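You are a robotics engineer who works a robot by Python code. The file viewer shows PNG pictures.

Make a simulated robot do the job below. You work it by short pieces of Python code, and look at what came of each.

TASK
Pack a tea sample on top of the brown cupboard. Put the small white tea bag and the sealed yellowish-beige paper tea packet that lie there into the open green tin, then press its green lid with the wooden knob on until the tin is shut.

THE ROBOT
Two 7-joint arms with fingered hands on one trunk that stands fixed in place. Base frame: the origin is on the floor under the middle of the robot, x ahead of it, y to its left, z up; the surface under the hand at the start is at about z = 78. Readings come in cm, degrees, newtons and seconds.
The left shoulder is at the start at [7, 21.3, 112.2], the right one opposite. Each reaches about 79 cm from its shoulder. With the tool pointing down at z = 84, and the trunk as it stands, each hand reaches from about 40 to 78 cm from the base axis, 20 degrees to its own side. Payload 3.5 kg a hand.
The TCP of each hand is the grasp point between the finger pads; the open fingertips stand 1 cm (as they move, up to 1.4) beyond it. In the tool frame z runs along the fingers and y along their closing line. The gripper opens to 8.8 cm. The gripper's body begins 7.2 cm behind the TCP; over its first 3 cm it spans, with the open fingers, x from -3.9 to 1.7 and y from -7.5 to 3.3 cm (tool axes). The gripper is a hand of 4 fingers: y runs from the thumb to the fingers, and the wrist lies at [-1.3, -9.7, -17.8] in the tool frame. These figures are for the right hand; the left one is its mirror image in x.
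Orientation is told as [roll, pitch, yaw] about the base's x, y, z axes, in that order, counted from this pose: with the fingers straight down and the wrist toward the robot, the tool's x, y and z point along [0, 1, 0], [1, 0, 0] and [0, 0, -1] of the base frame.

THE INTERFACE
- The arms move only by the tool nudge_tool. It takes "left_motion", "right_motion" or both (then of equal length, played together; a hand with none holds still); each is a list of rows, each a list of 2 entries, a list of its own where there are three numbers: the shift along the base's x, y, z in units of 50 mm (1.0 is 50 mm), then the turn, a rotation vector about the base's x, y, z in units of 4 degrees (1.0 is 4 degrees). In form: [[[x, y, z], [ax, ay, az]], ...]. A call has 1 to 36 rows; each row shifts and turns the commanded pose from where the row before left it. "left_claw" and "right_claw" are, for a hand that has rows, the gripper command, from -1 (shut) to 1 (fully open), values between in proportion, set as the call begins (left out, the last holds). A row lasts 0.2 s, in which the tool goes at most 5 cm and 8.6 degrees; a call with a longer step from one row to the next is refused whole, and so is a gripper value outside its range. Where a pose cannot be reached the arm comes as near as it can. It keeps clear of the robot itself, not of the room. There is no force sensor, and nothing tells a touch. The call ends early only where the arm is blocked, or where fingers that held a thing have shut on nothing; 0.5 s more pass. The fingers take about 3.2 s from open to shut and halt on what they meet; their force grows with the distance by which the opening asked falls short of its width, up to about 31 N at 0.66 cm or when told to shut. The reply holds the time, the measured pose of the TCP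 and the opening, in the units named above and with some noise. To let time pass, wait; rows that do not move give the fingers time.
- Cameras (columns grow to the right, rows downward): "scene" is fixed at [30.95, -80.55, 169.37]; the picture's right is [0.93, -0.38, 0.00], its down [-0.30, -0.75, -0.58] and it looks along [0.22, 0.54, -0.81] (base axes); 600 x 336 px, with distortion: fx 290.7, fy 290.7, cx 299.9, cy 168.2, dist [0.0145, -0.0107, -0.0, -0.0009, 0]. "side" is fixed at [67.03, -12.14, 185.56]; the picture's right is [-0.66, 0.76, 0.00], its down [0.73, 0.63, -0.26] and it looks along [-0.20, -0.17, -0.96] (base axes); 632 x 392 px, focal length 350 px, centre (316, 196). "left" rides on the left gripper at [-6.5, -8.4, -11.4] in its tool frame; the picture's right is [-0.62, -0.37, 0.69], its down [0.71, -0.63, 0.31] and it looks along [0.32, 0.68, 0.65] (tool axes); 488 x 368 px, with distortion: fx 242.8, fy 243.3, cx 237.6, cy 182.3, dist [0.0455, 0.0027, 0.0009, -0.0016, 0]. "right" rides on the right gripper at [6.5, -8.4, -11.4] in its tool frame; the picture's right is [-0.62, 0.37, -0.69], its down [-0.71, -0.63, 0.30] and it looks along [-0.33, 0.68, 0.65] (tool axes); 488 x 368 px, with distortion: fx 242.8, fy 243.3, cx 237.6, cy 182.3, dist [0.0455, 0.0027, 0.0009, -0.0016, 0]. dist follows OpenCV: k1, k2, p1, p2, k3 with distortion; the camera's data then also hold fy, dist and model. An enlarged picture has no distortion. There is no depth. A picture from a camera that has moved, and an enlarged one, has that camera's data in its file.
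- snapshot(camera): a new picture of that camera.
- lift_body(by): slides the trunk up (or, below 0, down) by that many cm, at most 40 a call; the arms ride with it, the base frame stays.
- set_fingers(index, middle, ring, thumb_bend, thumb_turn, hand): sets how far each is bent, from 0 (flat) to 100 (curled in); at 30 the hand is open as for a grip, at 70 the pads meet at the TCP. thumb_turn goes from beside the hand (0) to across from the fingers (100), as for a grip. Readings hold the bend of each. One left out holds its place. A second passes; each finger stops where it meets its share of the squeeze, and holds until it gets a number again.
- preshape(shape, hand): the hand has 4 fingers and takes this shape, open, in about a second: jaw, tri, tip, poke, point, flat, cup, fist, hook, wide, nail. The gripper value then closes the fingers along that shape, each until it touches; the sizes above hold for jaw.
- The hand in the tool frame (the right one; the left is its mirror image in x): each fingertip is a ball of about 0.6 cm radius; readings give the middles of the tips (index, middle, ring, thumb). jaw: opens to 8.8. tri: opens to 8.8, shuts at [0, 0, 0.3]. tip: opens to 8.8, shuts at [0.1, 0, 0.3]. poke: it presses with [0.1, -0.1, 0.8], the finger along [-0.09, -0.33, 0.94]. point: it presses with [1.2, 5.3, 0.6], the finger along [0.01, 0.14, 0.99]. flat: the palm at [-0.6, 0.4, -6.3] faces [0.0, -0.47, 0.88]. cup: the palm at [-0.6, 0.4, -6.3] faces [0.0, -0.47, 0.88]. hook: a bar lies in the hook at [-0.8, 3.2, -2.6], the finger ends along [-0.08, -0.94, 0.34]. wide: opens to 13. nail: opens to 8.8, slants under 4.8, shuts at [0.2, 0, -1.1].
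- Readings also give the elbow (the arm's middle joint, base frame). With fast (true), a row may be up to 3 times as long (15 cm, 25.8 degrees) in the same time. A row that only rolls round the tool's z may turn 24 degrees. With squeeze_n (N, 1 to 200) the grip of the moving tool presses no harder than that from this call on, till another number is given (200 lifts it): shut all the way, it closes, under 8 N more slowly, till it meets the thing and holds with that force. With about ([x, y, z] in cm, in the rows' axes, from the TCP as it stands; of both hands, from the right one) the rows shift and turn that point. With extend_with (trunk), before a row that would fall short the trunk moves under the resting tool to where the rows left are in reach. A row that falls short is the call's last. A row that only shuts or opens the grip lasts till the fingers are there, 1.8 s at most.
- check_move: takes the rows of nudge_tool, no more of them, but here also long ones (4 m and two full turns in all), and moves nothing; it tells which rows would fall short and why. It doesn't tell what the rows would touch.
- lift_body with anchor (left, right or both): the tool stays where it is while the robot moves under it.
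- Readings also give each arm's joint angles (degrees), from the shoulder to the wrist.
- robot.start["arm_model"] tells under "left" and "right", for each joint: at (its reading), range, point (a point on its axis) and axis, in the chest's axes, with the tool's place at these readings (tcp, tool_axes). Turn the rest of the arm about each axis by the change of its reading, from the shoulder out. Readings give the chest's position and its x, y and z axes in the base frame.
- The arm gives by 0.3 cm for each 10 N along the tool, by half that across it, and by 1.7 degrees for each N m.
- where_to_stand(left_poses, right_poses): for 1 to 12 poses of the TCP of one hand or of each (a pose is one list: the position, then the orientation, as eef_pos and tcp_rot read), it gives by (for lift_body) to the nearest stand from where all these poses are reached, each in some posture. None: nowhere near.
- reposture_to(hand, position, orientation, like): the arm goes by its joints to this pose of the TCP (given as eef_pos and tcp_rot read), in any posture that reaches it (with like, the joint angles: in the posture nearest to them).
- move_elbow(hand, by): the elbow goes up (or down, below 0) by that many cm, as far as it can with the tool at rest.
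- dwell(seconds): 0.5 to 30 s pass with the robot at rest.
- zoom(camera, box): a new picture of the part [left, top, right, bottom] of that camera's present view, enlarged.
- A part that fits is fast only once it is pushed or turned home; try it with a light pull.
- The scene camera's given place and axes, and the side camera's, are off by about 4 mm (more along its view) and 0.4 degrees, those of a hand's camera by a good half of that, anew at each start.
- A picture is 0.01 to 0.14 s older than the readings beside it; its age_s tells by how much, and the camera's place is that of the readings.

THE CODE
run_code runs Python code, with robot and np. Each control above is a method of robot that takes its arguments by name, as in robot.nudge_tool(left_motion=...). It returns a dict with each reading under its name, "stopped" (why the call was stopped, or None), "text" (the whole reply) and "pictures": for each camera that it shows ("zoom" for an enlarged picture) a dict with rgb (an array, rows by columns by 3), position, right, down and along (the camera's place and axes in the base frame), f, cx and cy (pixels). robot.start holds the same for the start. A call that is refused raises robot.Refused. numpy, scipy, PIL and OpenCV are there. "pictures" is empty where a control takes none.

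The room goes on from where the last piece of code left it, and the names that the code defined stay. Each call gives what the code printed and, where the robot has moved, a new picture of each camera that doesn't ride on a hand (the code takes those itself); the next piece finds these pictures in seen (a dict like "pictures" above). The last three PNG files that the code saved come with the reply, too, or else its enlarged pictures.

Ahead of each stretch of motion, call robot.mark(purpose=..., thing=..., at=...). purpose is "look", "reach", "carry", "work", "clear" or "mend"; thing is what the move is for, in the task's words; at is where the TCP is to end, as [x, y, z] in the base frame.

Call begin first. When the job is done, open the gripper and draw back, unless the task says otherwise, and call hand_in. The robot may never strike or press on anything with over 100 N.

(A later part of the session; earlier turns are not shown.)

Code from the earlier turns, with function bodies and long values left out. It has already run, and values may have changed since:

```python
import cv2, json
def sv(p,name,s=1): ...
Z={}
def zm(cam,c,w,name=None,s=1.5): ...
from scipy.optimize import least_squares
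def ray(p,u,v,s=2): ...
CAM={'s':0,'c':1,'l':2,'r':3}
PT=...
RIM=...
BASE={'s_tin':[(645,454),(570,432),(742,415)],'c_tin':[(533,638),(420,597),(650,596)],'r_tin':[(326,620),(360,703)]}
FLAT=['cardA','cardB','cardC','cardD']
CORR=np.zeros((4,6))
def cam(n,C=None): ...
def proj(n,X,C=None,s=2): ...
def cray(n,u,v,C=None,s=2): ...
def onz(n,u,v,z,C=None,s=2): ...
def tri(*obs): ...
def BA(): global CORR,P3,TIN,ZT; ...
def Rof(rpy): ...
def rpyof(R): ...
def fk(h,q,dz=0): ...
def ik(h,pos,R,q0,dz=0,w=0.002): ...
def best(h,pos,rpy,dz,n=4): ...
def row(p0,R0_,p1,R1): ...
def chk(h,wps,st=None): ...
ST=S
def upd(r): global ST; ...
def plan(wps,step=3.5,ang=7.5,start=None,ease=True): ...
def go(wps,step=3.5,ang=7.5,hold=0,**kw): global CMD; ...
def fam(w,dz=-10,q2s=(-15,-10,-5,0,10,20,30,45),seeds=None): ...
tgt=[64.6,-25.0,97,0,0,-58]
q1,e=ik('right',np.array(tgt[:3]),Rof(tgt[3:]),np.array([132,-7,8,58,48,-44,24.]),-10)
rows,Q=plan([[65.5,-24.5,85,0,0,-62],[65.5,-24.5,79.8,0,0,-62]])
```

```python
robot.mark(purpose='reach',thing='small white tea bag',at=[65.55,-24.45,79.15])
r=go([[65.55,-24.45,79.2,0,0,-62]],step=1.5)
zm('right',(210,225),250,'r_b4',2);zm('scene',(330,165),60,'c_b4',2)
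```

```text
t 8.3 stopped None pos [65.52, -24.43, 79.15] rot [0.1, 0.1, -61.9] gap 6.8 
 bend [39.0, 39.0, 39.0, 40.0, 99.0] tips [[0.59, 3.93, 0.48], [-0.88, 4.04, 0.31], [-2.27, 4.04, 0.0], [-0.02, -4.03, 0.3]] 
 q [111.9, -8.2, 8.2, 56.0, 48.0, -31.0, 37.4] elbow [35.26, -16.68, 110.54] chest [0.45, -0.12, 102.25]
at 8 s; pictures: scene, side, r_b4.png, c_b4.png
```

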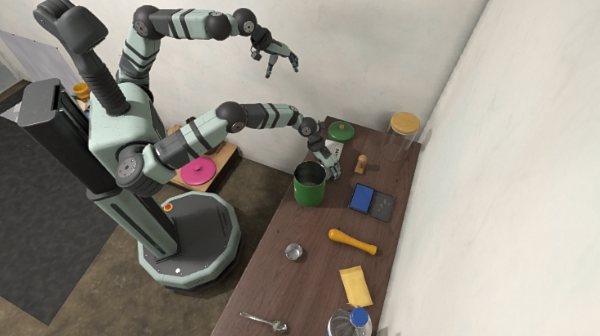

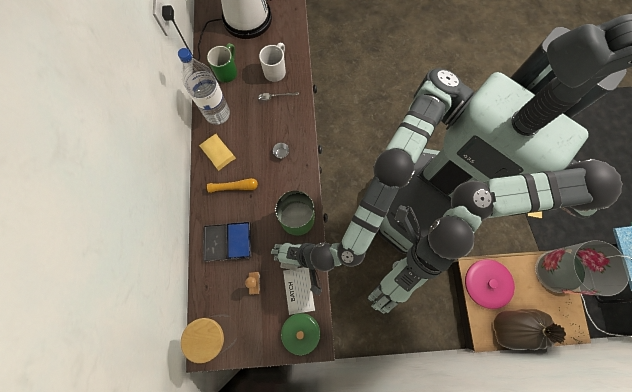

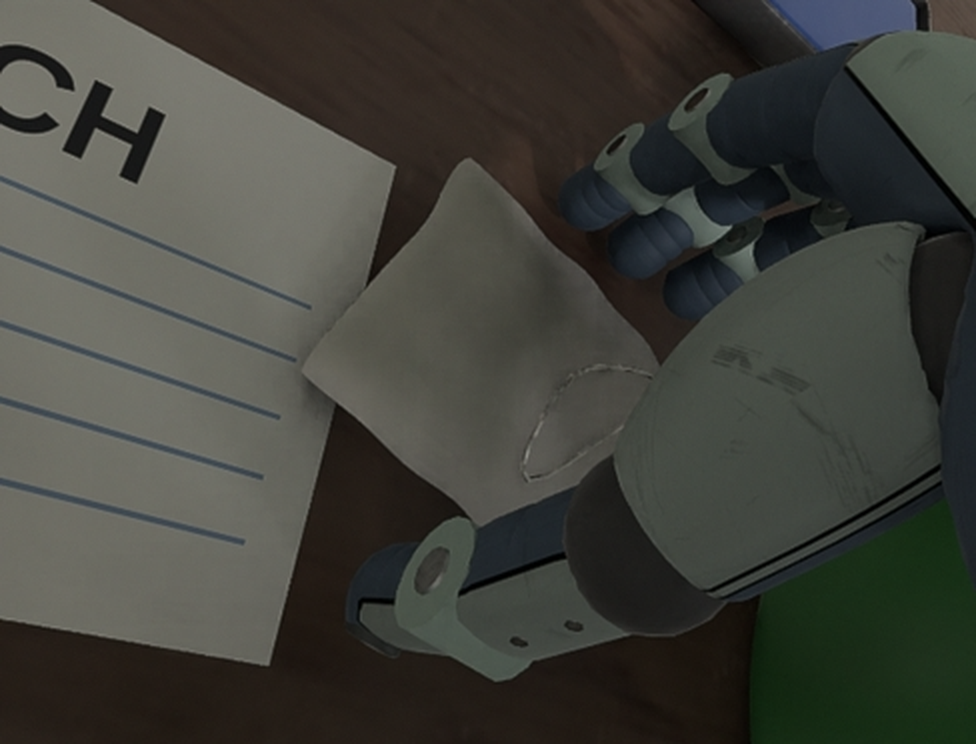

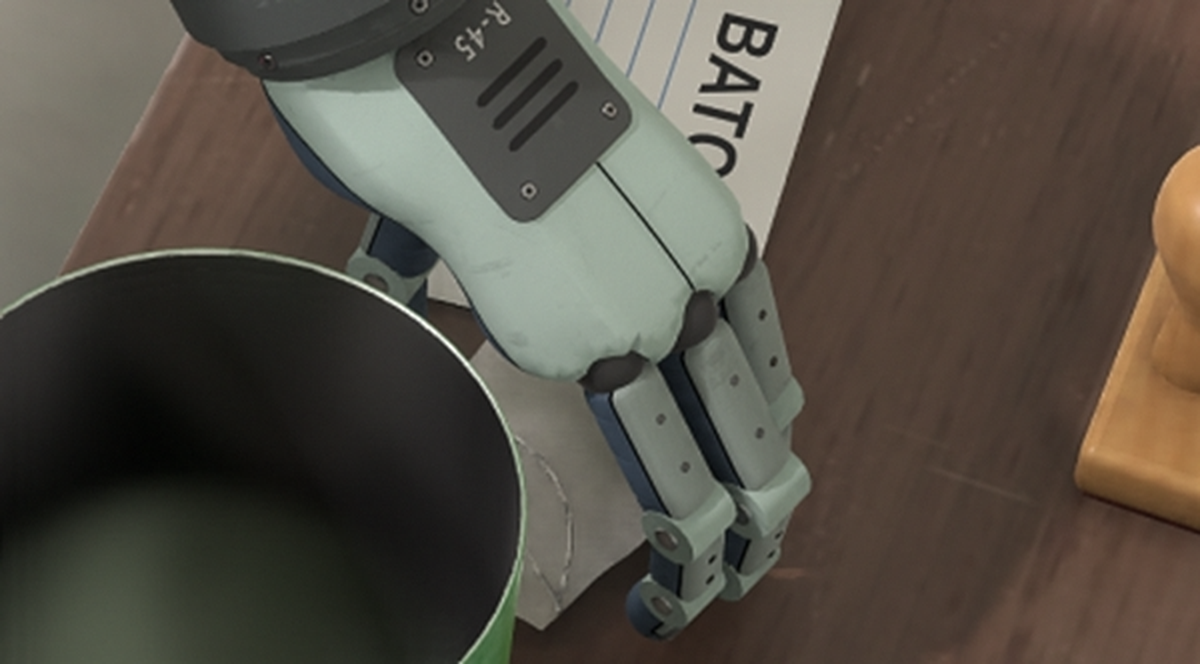

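```python
PT['cardC']+=[('r_b4',395,167)];PT['cardD']+=[('r_b4',270,666)];PT['bag1']+=[('r_b4',468,158)];PT['bag3']+=[('r_b4',301,371)];PT['str1']+=[('r_b4',527,479)]
POSE={}
def pkey(n): return tuple(np.round(Z[n]['position'],3))
def cam(n,C=None):
    C=CORR if C is None else C
    p=Z[n];c=C[CAM[n[0]]]+POSE.get(n,0)
    if '_R' not in p:
        U,_,Vt=np.linalg.svd(np.column_stack([p['right'],p['down'],p['along']]));p['_R']=U@Vt
    R=p['_R']
    return np.array(p['position'])+R@c[:3],R@cv2.Rodrigues(np.radians(c[3:]))[0],p
def BA(show=None):
    global CORR,P3,TIN,ZT
    names=list(PT)
    hp=sorted({o[0] for L in PT.values() for o in L if o[0][0] in 'rl'}|{n for n in list(RIM)+list(BASE) if n[0] in 'rl'})
    x0=np.concatenate([CORR.ravel(),TIN,[ZT]]+[tri(*PT[k])[0] for k in names]+[POSE.get(n,np.zeros(6)) for n in hp]);n3=29+3*len(names)
    def f(x):
        C=x[:24].reshape(4,6);tx,ty,tz,tr,zt=x[24:29];P=x[29:n3].reshape(-1,3);H=x[n3:].reshape(-1,6)
        for n,h in zip(hp,H): POSE[n]=h
        r=list((C/np.array([[.3,.3,.5,.3,.3,.3]]*2+[[.17,.17,.25,.17,.17,.17]]*2)).ravel())+list((H/np.array([.04]*3+[.07]*3)).ravel())
        cc={n:cam(n,C) for n in set(o[0] for L in PT.values() for o in L)}
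        for k,X in zip(names,P):
            for n,u,v in PT[k]:
                o,R,p=cc[n];q=(X-o)@R
                sg=0.03 if n[0] in 'sc' else max(0.015,q[2]/p['f']*.5)
                r+=[(q[0]-((u+.5)/2-.5-p['cx'])/p['f']*q[2])/sg,(q[1]-((v+.5)/2-.5-p['cy'])/p['f']*q[2])/sg]
            if k in FLAT: r.append((X[2]-zt-0.03)/0.02)
        for D,z in((RIM,tz),(BASE,zt)):
            for n,L in D.items():
                for u,v in L:
                    X=onz(n,u,v,z,C);r.append((np.hypot(X[0]-tx,X[1]-ty)-tr)/0.06)
        return np.array(r)
    s=least_squares(f,x0,loss='soft_l1',max_nfev=15);x=s.x;f(x)
    CORR=x[:24].reshape(4,6);TIN=x[24:28];ZT=x[28];P3=dict(zip(names,x[29:n3].reshape(-1,3)))
    sd=np.sqrt(np.diag(np.linalg.pinv(s.jac.T@s.jac)))
    print('cost',s.cost,len(s.fun),'\n',CORR,'\ntin',TIN,'zt',ZT,sd[24:29])
    for k in names:
        if show is None or k.startswith(show): print(k,P3[k],tri(*PT[k])[1])
BA()
def tips(st=None):
    st=st or ST
    return np.array(st['right_eef_pos'])+np.array(st['right_fingertips'])@Rof(st['right_tcp_rot']).T
print(tips(),proj('r_b4',tips()),proj('c_b4',tips()))
```

```text
cost 37.59678719298469 247 
 [[-0.14  0.13  0.55  0.09 -0.37  0.2 ]
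 [ 0.08 -0.08 -0.04  0.14  0.15 -0.36]
 [ 0.01  0.09  0.26 -0.21 -0.04 -0.01]
 [ 0.21  0.13 -0.29 -0.18  0.08  0.13]] 
tin [ 54.77 -31.49  91.53   5.21] zt 78.21270610581283 [0.1  0.1  0.23 0.02 0.24]
cardA [ 77.59 -14.49  78.25] [0.01 0.03 0.02 0.03]
cardB [71.78 -9.63 78.24] [0.01 0.01 0.01 0.01]
cardC [ 69.49 -24.2   78.24] [0.02 0.01 0.03 0.01 0.01 0.01 0.01]
cardD [ 63.66 -19.34  78.24] [0.02 0.05 0.02 0.02 0.01 0.02 0.04 0.08 0.02]
knob [79.16 -8.58 81.92] [0.01 0.01 0.  ]
bag1 [ 69.25 -25.47  78.6 ] [0.   0.02 0.02 0.01 0.01 0.01]
bag2 [ 63.43 -28.43  78.36] [0.01 0.05 0.01 0.06]
bag3 [ 66.96 -21.09  78.51] [0.02 0.03 0.01 0.04 0.02 0.01 0.02]
pk1 [ 57.67 -72.31  78.35] [0. 0.]
pk2 [ 59.69 -61.24  78.39] [0.01 0.01 0.02]
pk3 [ 52.93 -60.02  78.38] [0.01 0.02 0.02]
bag4 [ 61.15 -24.04  78.09] [0.01 0.01]
str1 [ 64.   -23.91  78.75] [0.02 0.01 0.03 0.01]
str2 [ 63.85 -28.34  78.61] [0.01 0.02 0.01 0.01]
[[ 67.89 -27.62  78.66]
 [ 66.65 -28.41  78.83]
 [ 65.42 -29.06  79.14]
 [ 63.6  -20.88  78.86]] [[577.44 202.89]
 [632.78 250.63]
 [686.87 295.51]
 [392.26 603.51]] [[731.4  517.32]
 [692.33 563.22]
 [651.22 600.03]
 [389.46 318.33]]
at 8 s; pictures: none, as the robot has not moved
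```

```python
robot.mark(purpose='reach',thing='small white tea bag',at=[65.55,-24.45,79.0])
r=go([[65.55,-24.45,79.02,0,0,-62]],hold=8,right_claw=-1,squeeze_n=5)
zm('right',(210,225),250,'r_b5',2);zm('scene',(330,165),60,'c_b5',2)
```

```text
t 10.6 stopped None pos [65.43, -24.3, 79.07] rot [0.0, 0.0, -61.8] gap 1.3 
 bend [63.0, 66.0, 67.0, 62.0, 100.0] tips [[0.45, 1.27, 0.41], [-0.85, 1.14, 0.44], [-2.34, 0.92, -0.03], [0.04, -1.57, 0.3]] 
 q [111.7, -8.3, 8.2, 55.9, 48.0, -31.0, 37.4] elbow [34.81, -16.45, 110.28] chest [0.39, -0.09, 102.25]
at 12 s; pictures: scene, side, r_b5.png, c_b5.png
```

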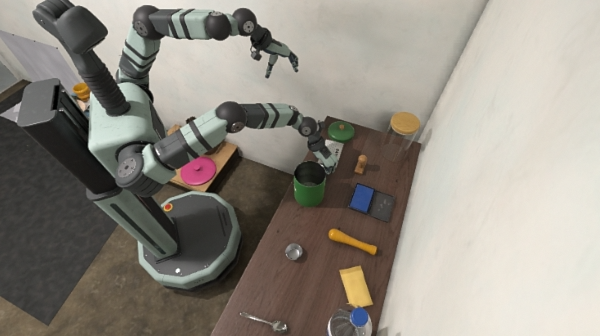

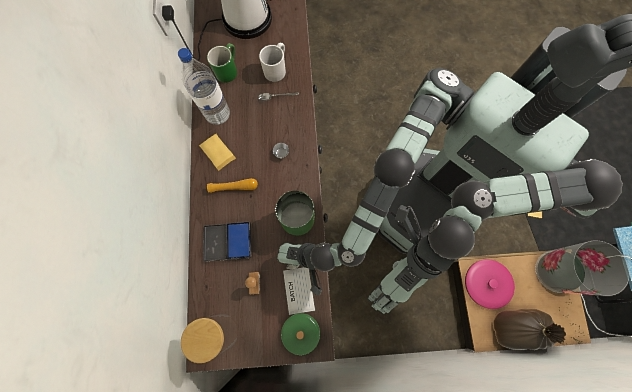

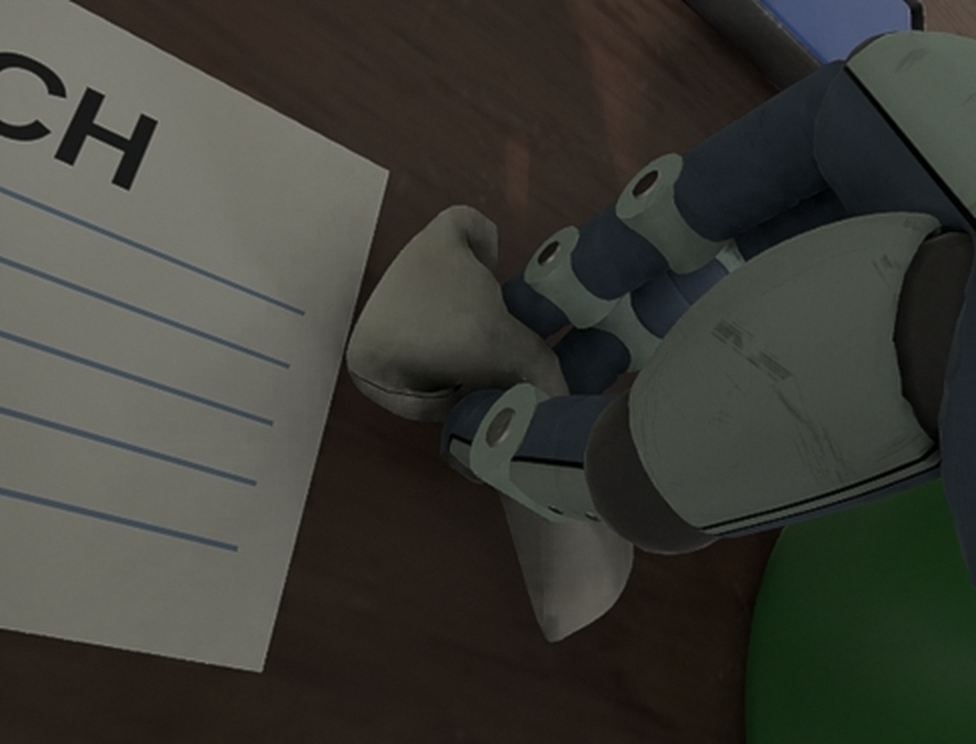

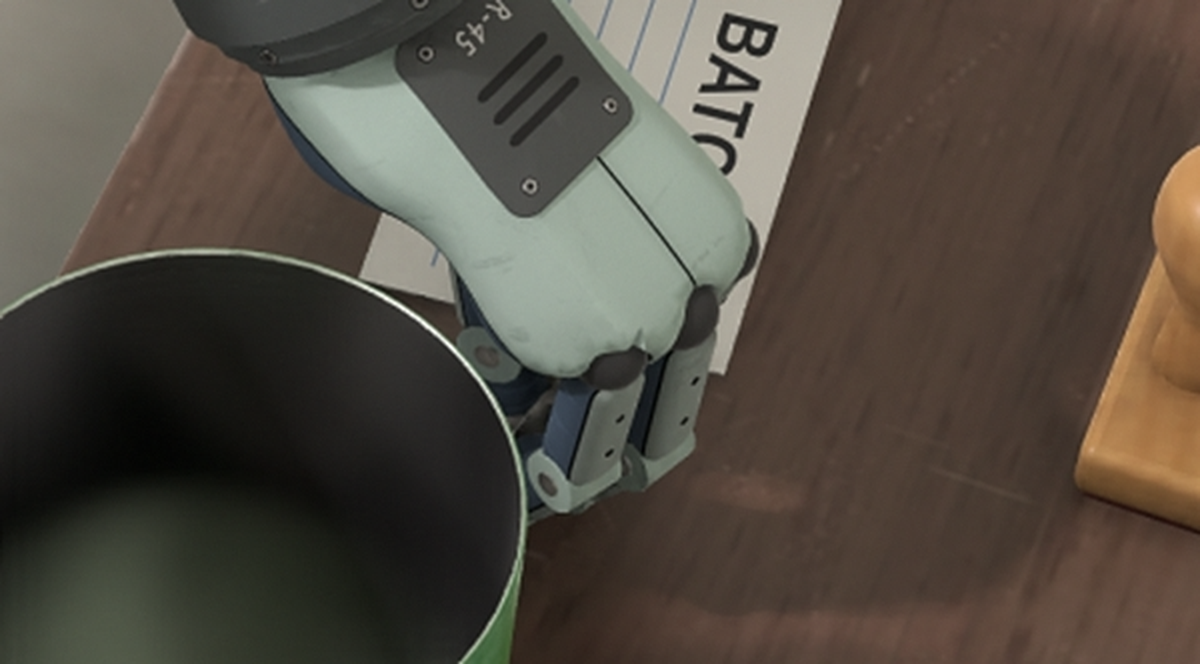

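```python
yaw=-30
c=np.array([TIN[0],TIN[1],0])-Rof([0,0,yaw])@np.array([-0.7,-0.2,0])
WP=[[65.5,-24.5,86,0,0,-61],[64,-25.4,95,0,0,-53],[60,-28,97,0,0,-42],[c[0],c[1],95.5,0,0,yaw]]
rows,Q=plan(WP+[[c[0],c[1],88,0,0,yaw]],2.5);t=robot.check_move(right_motion=rows)['text'];print(c,t)
if t.startswith('every'):
    robot.mark(purpose='carry',thing='small white tea bag',at=[float(c[0]),float(c[1]),88])
    r=go(WP,step=2.5)
    zm('right',(200,230),360,'r_b6',2);zm('scene',(312,165),100,'c_b6',2)
```

```text
[ 55.29 -30.99   0.  ] every row is in reach
right fingertips at the last pose, as now bent (base frame): [[55.7, -30.7, 87.6], [54.9, -31.9, 87.6], [54.0, -32.9, 87.9], [54.4, -30.6, 87.6]]
t 14.5 stopped None pos [55.2, -31.07, 95.49] rot [-0.1, 0.0, -30.1] gap 0.02 
 bend [70.0, 71.0, 72.0, 70.0, 100.0] tips [[0.46, 0.23, 0.34], [-0.99, 0.08, 0.45], [-2.27, -0.25, 0.1], [-0.03, -0.96, 0.34]] 
 q [157.2, 13.1, 7.2, 102.6, 32.1, -16.1, 7.0] elbow [20.89, -27.53, 127.46] chest [0.26, 0.02, 102.22]
at 15 s; pictures: scene, side, r_b6.png, c_b6.png
```

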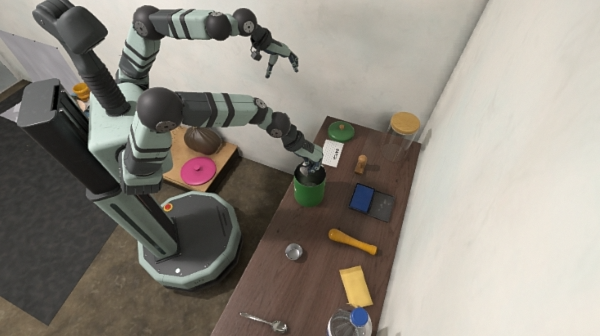

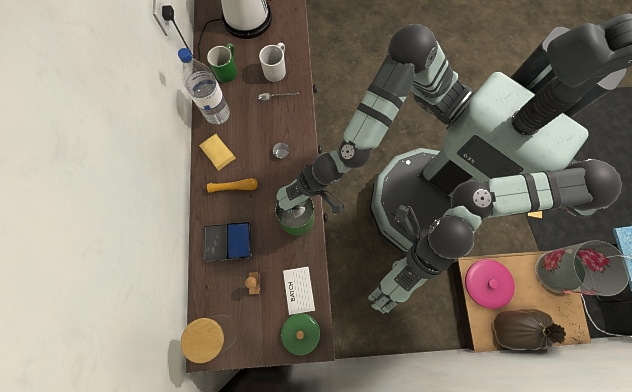

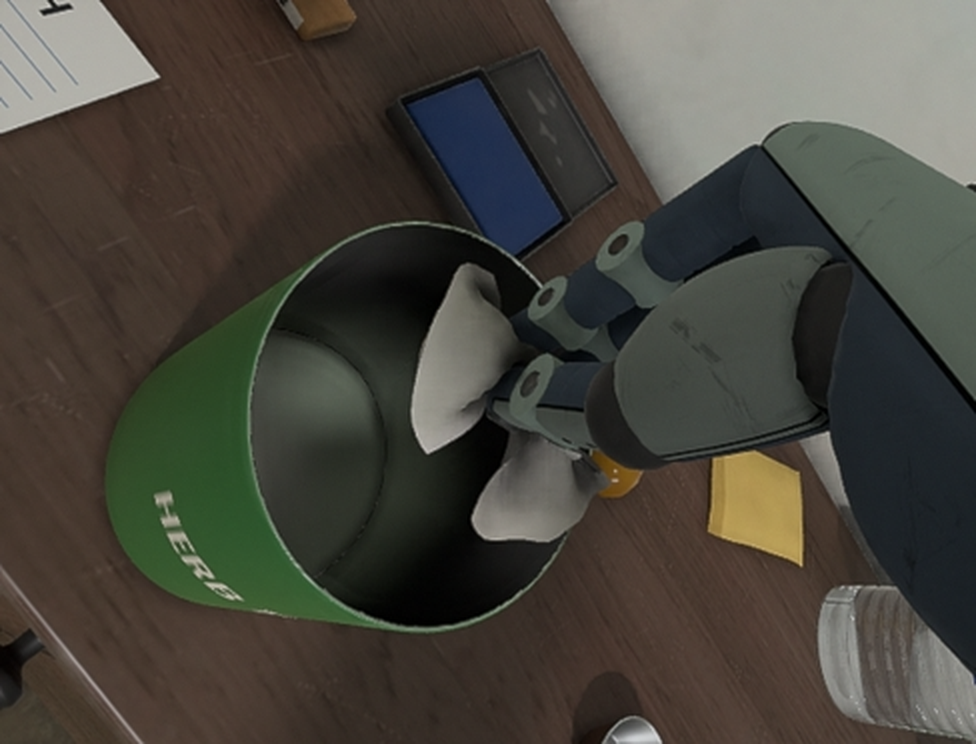

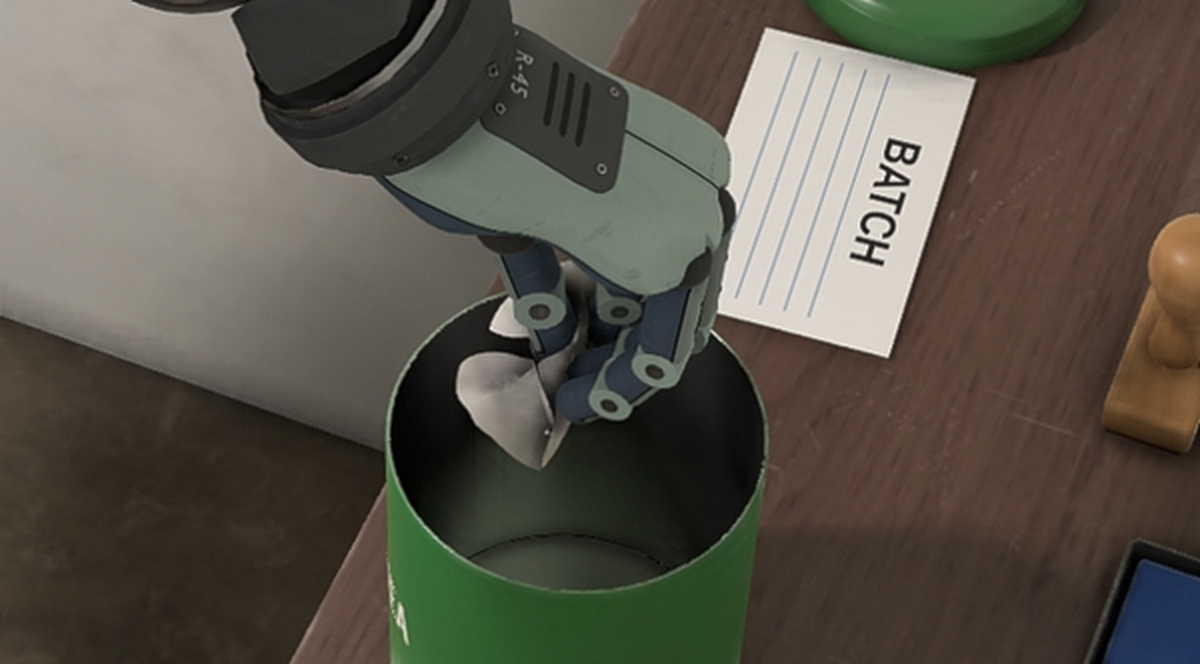

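```python
zm('right',(300,283),80,'r_pk2',2)
robot.mark(purpose='carry',thing='small white tea bag',at=[55.0,-31.1,88])
r=go([[55.0,-31.1,88,0,0,-30]],step=2.2)
robot.mark(purpose='clear',thing='small white tea bag',at=[55.0,-31.1,88])
r=upd(robot.nudge_tool(right_motion=[[[0,0,0],[0,0,0]]],right_claw=0.0))
zm('right',(200,230),360,'r_b7',2);zm('scene',(312,175),100,'c_b7',2)
```

```text
t 17.3 stopped None pos [54.86, -31.22, 87.89] rot [0.0, 0.1, -30.1] gap 0.02 
 bend [70.0, 71.0, 72.0, 70.0, 100.0] tips [[0.46, 0.23, 0.34], [-0.99, 0.08, 0.45], [-2.27, -0.25, 0.1], [-0.12, -0.9, 0.26]] 
 q [149.0, 14.6, 6.8, 107.0, 29.8, -4.3, 10.8] elbow [24.2, -28.73, 125.15] chest [0.26, 0.01, 102.22]
t 18.6 stopped None pos [54.85, -31.21, 87.84] rot [0.0, 0.1, -30.1] gap 4.37 
 bend [50.0, 49.0, 50.0, 50.0, 100.0] tips [[0.53, 2.8, 0.34], [-0.86, 2.9, 0.31], [-2.29, 2.78, 0.03], [-0.03, -2.87, 0.36]] 
 q [148.9, 14.6, 6.8, 107.0, 29.8, -4.2, 10.9] elbow [24.11, -28.43, 125.35] chest [0.25, 0.01, 102.22]
at 19 s; pictures: scene, side, r_pk2.png, r_b7.png, c_b7.png
```

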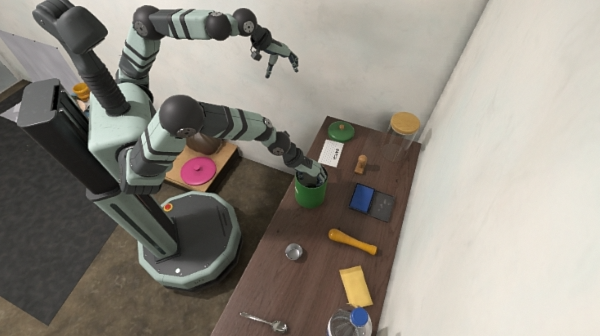

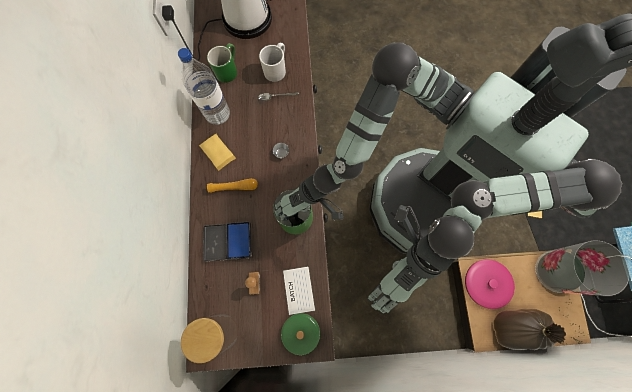

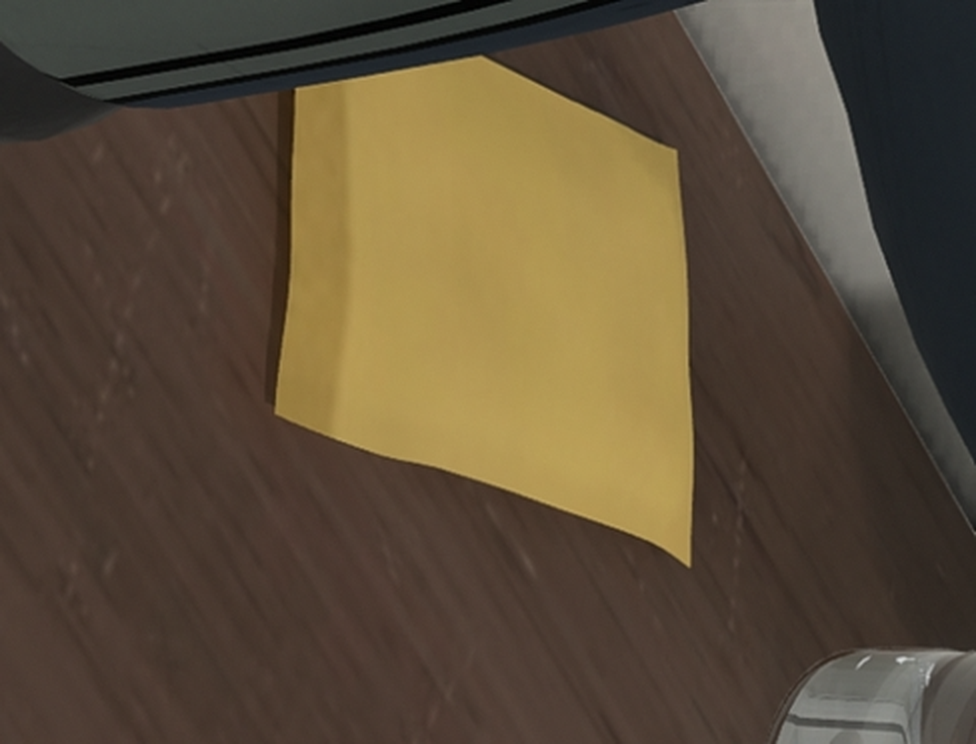

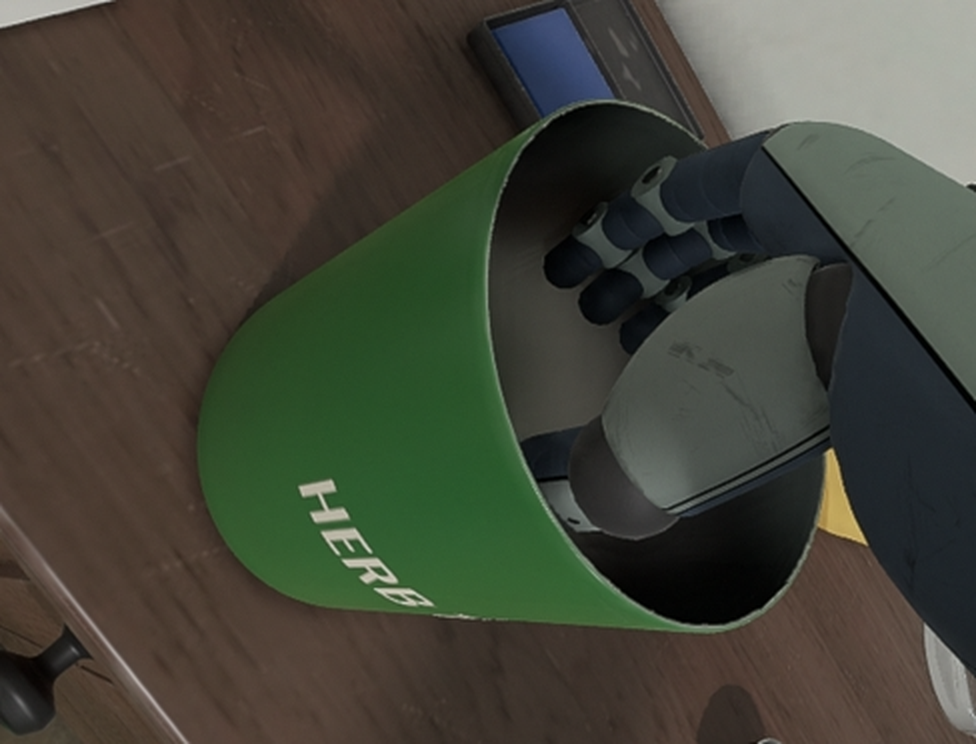

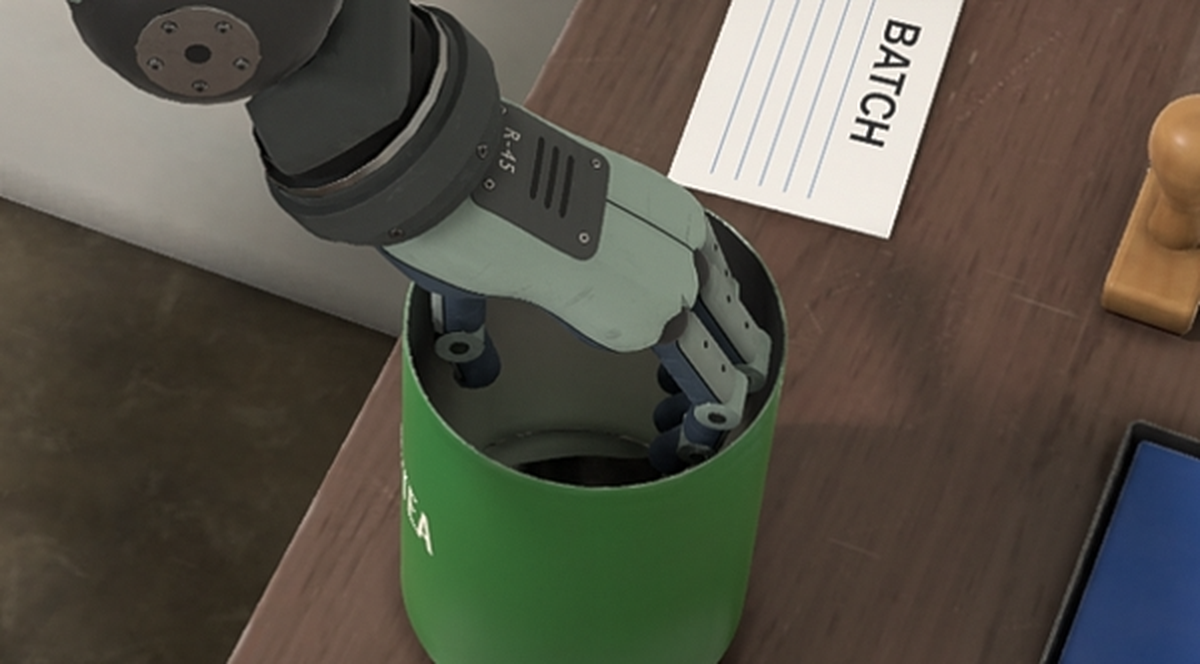

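```python
def circ(pts,r=None):
    P=np.array(pts)[:,:2]
    s=least_squares(lambda x:np.hypot(*(P-x[:2]).T)-(r or x[2]),[*TIN[:2],5.2]);return s.x,np.abs(s.fun).max()
print('before rim',circ([onz('c_b6',*uv,TIN[2]) for uv in[(386,440),(769,440),(590,591),(440,541),(725,538),(430,338)]]))
print('now rim',circ([onz('c_b7',*uv,TIN[2]) for uv in[(403,340),(788,338),(600,488),(470,449),(740,441),(750,243)]]))
print('before base',circ([onz('r_b6',*uv,ZT) for uv in[(106,480),(125,408),(125,548),(180,596)]],5.21))
print('now base',circ([onz('r_b7',*uv,ZT) for uv in[(197,445),(212,372),(222,535),(290,597)]],5.21))
print('before rim r',circ([onz('r_b6',*uv,TIN[2]) for uv in[(248,420),(290,288),(410,222),(425,631),(300,570),(530,585)]]))
print('now rim r',circ([onz('r_b7',*uv,TIN[2]) for uv in[(486,280),(520,153),(603,100),(710,632),(560,529),(805,550)]]))
PT['pk1']+=[('r_pk2',677,150)];PT['pk3']+=[('r_pk2',275,413)];PT['pk4']=[('r_pk2',690,567),('s_pk',623,185)]
for k in('pk1','pk2','pk3','pk4'): print(k,tri(*PT[k]))
```

```text
before rim (array([ 54.78, -31.52,   5.24]), np.float64(0.06089464351284413))
now rim (array([ 55.04, -32.12,   5.28]), np.float64(0.05659277847518762))
before base (array([ 54.8 , -31.45,   5.2 ]), np.float64(0.02209365284905207))
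now base (array([ 54.81, -32.02,   5.2 ]), np.float64(0.034036437585214685))
before rim r (array([ 54.83, -31.47,   5.25]), np.float64(0.019360023419300987))
now rim r (array([ 55.06, -32.24,   5.29]), np.float64(0.054592061606626885))
pk1 (array([ 57.63, -72.29,  78.54]), array([0.09, 0.04, 0.07]))
pk2 (array([ 59.69, -61.25,  78.39]), array([0.01, 0.01, 0.02]))
pk3 (array([ 52.91, -60.02,  78.46]), array([0.04, 0.03, 0.04, 0.05]))
pk4 (array([ 50.91, -70.98,  78.63]), array([0.05, 0.05]))
at 19 s; pictures: none, as the robot has not moved
```

```python
G=[55.8,-63.5,79.1,-5,-1,-10.4]
WP=[[55.2,-38,97.5,-1,0,-26],[55.7,-56,92,-4,-1,-14],[G[0],G[1],83.5]+G[3:]]
rows,Q=plan([[54.95,-31.0,94,0,0,-30]]+WP+[G]);t=robot.check_move(right_motion=rows)['text'];print(t)
if t.startswith('every'):
    robot.mark(purpose='clear',thing='small white tea bag',at=[54.95,-31.0,94])
    go([[54.95,-31.0,94,0,0,-30]],step=1.6,right_claw=-0.25)
    zm('right',(200,230),360,'r_b8',2)
    robot.mark(purpose='reach',thing='paper tea packet',at=G[:3])
    go(WP,right_claw=1.0)
    zm('right',(200,230),320,'r_k1',2);zm('scene',(345,280),130,'c_k1',2);zm('side',(296,218),110,'s_tin2',2)
```

```text
every row is in reach
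right fingertips at the last pose, as now bent (base frame): [[58.6, -63.5, 78.8], [58.5, -64.9, 78.9], [58.1, -66.3, 79.3], [52.9, -63.0, 78.7]]
t 20.2 stopped None pos [54.95, -31.16, 94.09] rot [0.0, 0.1, -30.1] gap 3.3 
 bend [55.0, 55.0, 55.0, 55.0, 100.0] tips [[0.51, 2.22, 0.28], [-0.87, 2.22, 0.27], [-2.31, 2.34, -0.05], [-0.01, -2.24, 0.23]] 
 q [155.9, 13.3, 6.8, 104.1, 31.4, -13.7, 8.1] elbow [21.18, -27.79, 127.21] chest [0.25, 0.02, 102.22]
t 23.6 stopped None pos [55.82, -63.54, 83.55] rot [-5.0, -1.0, -10.5] gap 8.2 
 bend [31.0, 30.0, 30.0, 34.0, 97.0] tips [[0.52, 4.79, 0.28], [-0.94, 5.11, 0.27], [-2.24, 5.11, -0.02], [0.02, -5.0, 0.13]] 
 q [126.9, 48.8, -8.4, 51.1, -1.9, -30.8, -41.8] elbow [23.81, -43.73, 111.45] chest [0.3, -0.16, 102.19]
at 24 s; pictures: scene, side, r_k1.png, c_k1.png, s_tin2.png
```

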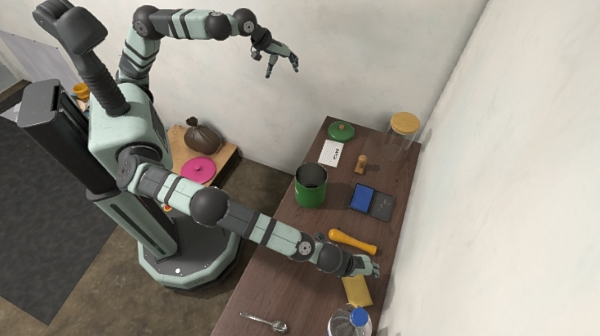

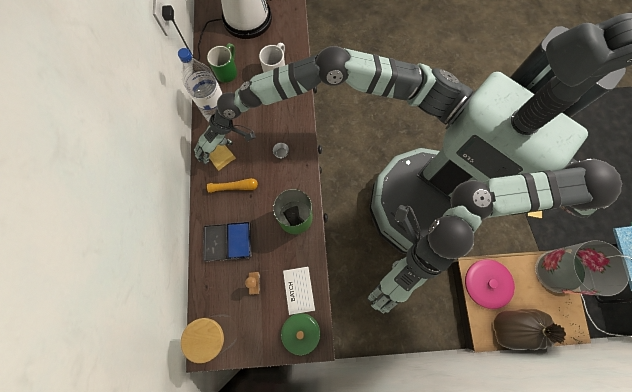

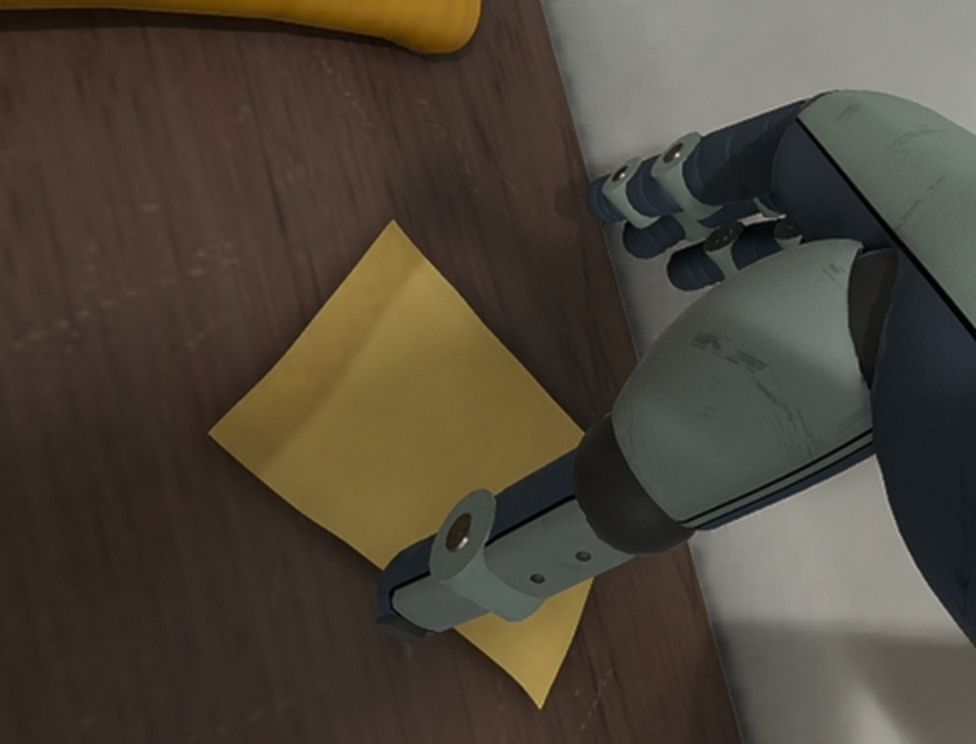

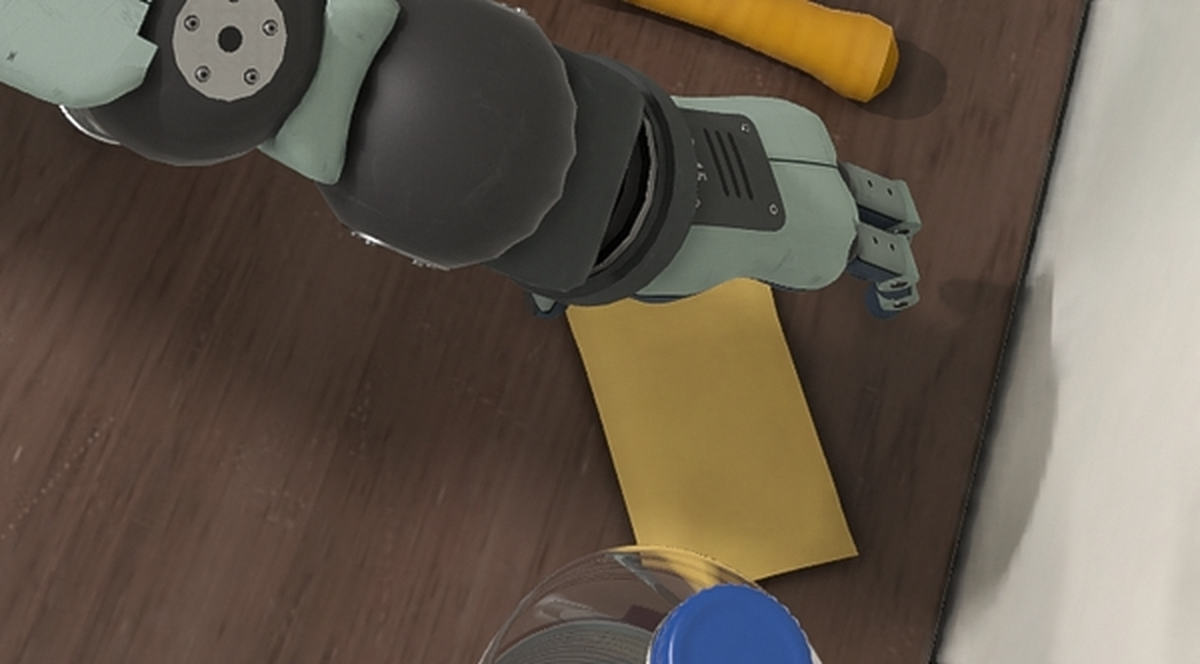

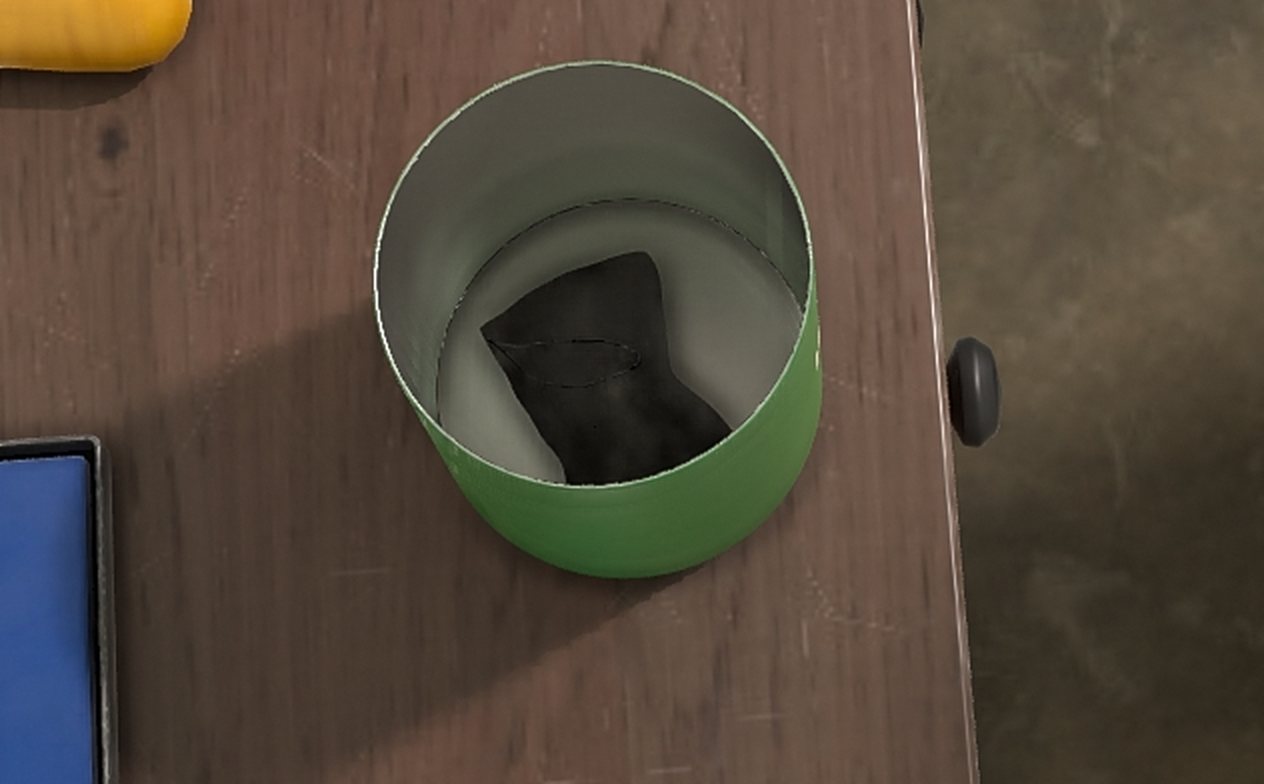

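```python
print(onz('r_k1',393,220,78.4),onz('r_k1',208,433,78.4),onz('r_k1',541,709,78.55))
print('tin',circ([onz('s_tin2',*uv,TIN[2]) for uv in[(596,62),(375,280),(812,270),(592,486),(440,125),(750,122),(437,426),(750,420)]]))
mid=(onz('r_k1',393,220,78.4)+onz('r_k1',208,433,78.4))/2;print(mid)
if np.hypot(*(mid[:2]-[56.3,-60.63]))<0.5:
    G=[float(mid[0]-.53),float(mid[1]-2.85),79.02,-5,-1,-10.4]
    robot.mark(purpose='reach',thing='paper tea packet',at=G[:3])
    go([G],step=1.5)
    zm('right',(200,230),320,'r_k2',2)
    r=upd(robot.nudge_tool(right_motion=[[[0,0,0],[0,0,0]]]*10,right_claw=-1,squeeze_n=6))
    zm('right',(200,230),320,'r_k3',2);zm('scene',(350,280),100,'c_k3',2)
```

```text
[ 59.68 -61.24  78.4 ] [ 52.93 -60.    78.4 ] [ 50.9  -71.    78.55]
tin (array([ 54.87, -32.2 ,   5.22]), np.float64(0.01882837323932307))
[ 56.3  -60.62  78.4 ]
t 24.8 stopped None pos [55.87, -63.52, 79.08] rot [-5.0, -1.0, -10.6] gap 8.2 
 bend [31.0, 30.0, 30.0, 34.0, 97.0] tips [[0.52, 4.79, 0.28], [-0.94, 5.11, 0.27], [-2.24, 5.11, -0.02], [0.02, -5.0, 0.13]] 
 q [118.8, 50.2, -4.7, 49.4, -4.7, -27.0, -41.0] elbow [24.56, -43.93, 108.54] chest [0.3, -0.16, 102.19]
t 31.4 stopped None pos [56.01, -63.51, 79.11] rot [-5.1, -1.0, -10.5] gap 1.26 
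 bend [36.0, 71.0, 61.0, 72.0, 100.0] tips [[0.51, 4.24, 0.39], [-0.93, 0.1, 0.51], [-2.25, 1.7, 0.01], [0.46, -0.03, 0.15]] 
 q [118.9, 50.2, -4.7, 49.5, -4.7, -27.0, -41.0] elbow [24.84, -44.02, 108.68] chest [0.28, -0.13, 102.2]
at 31 s; pictures: scene, side, r_k2.png, r_k3.png, c_k3.png
```

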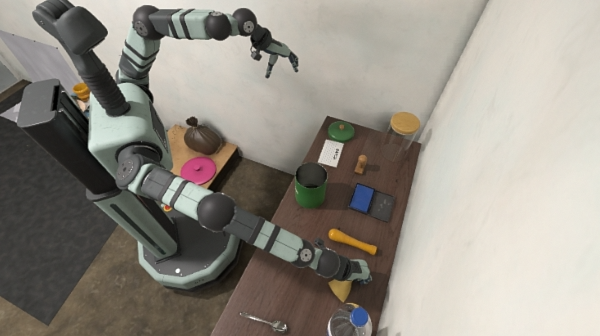

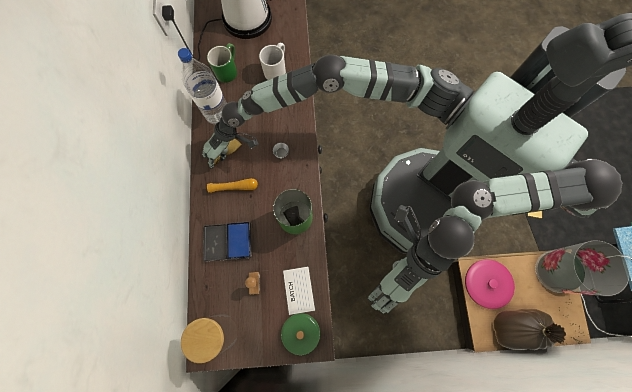

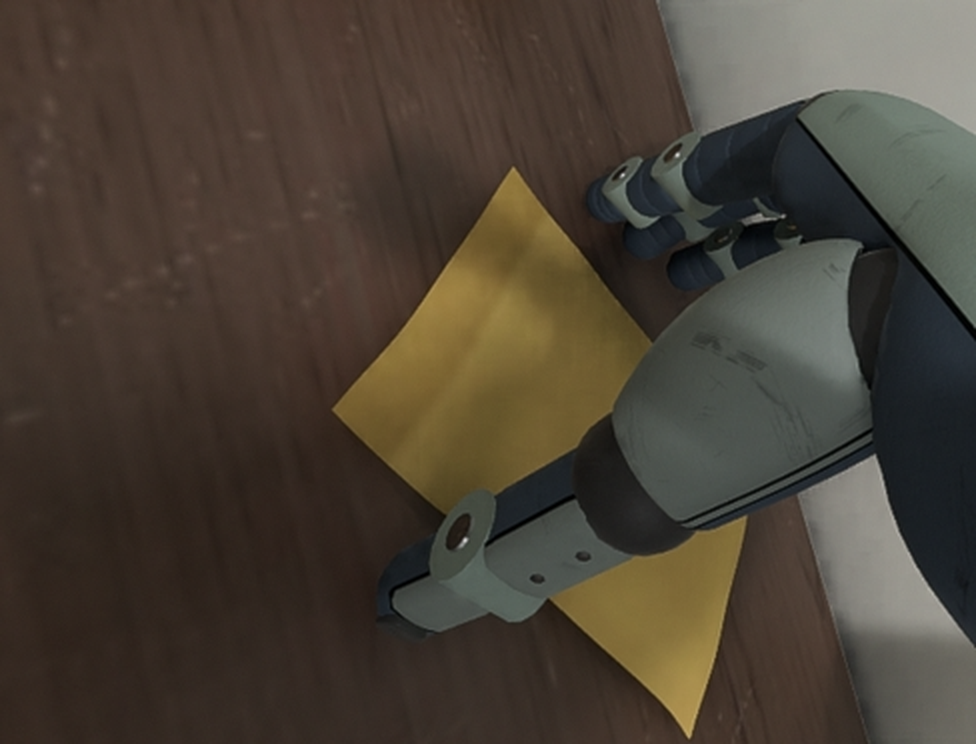

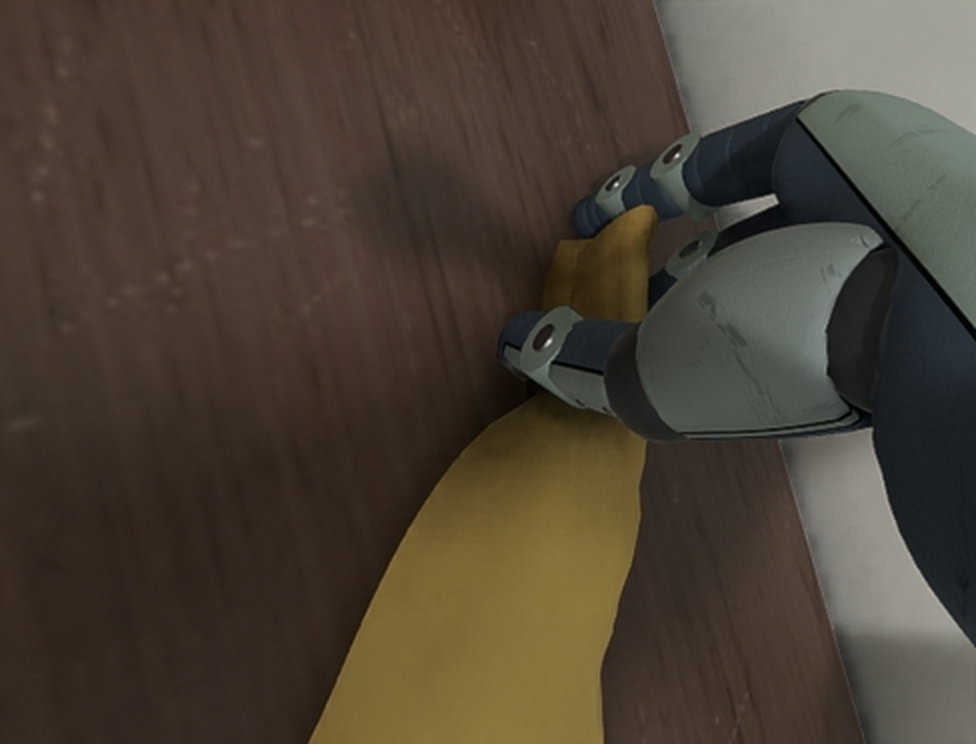

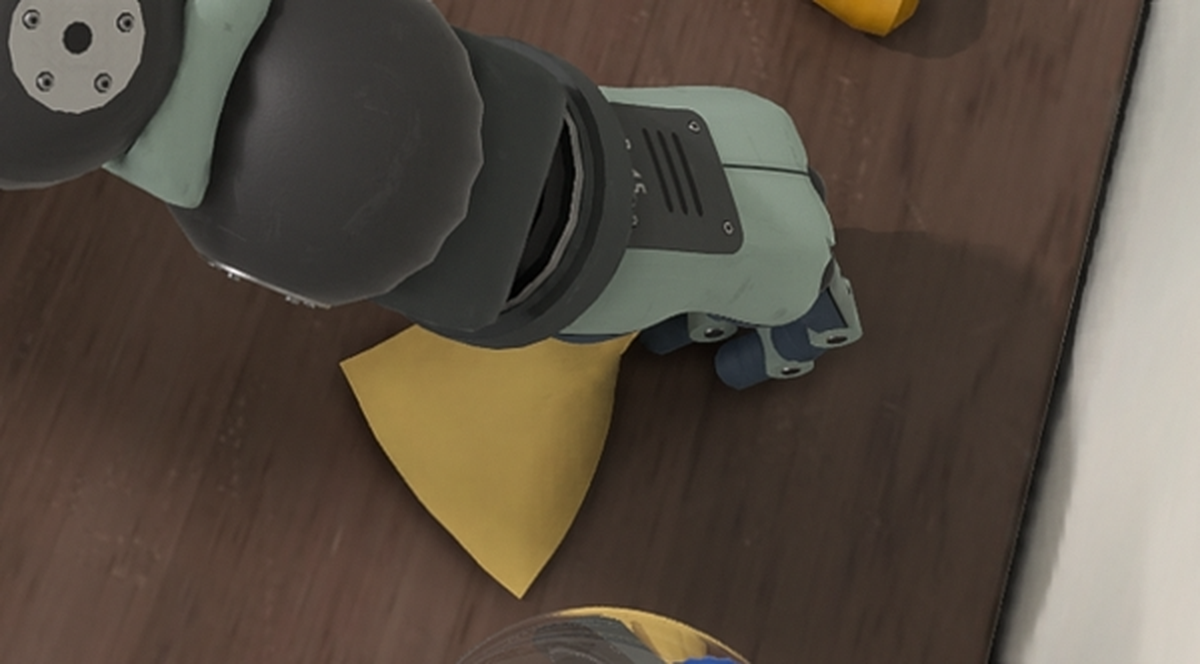

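```python
robot.mark(purpose='reach',thing='paper tea packet',at=[G[0],G[1],79.3])
go([[G[0],G[1],79.3]+G[3:]],hold=7,right_claw=-1,squeeze_n=8)
zm('right',(200,250),320,'r_k4',2);zm('scene',(350,280),100,'c_k4',2);zm('side',(222,148),80,'s_k4',2)
```

```text
t 33.1 stopped None pos [55.83, -63.5, 79.22] rot [-5.0, -1.0, -10.5] gap 1.32 
 bend [38.0, 71.0, 61.0, 71.0, 100.0] tips [[0.49, 3.73, 0.68], [-0.93, 0.1, 0.51], [-2.25, 1.7, 0.01], [0.47, 0.32, 0.14]] 
 q [119.6, 50.1, -5.1, 50.0, -4.5, -27.0, -41.1] elbow [24.93, -44.05, 108.96] chest [0.3, -0.17, 102.19]
Traceback (most recent call last):
  File "code25", line 4, in <module>
    zm('right',(200,250),320,'r_k4',2);zm('scene',(350,280),100,'c_k4',2);zm('side',(222,148),80,'s_k4',2)
    ~~^^^^^^^^^^^^^^^^^^^^^^^^^^^^^^^^
  File "code2", line 6, in zm
    p=robot.zoom(camera=cam,box=[int(round(b)) for b in box])['pictures']['zoom']
      ~~~~~~~~~~^^^^^^^^^^^^^^^^^^^^^^^^^^^^^^^^^^^^^^^^^^^^^
Refused: 371 is not a number from 0 to 368
at 33 s; pictures: scene, side
```

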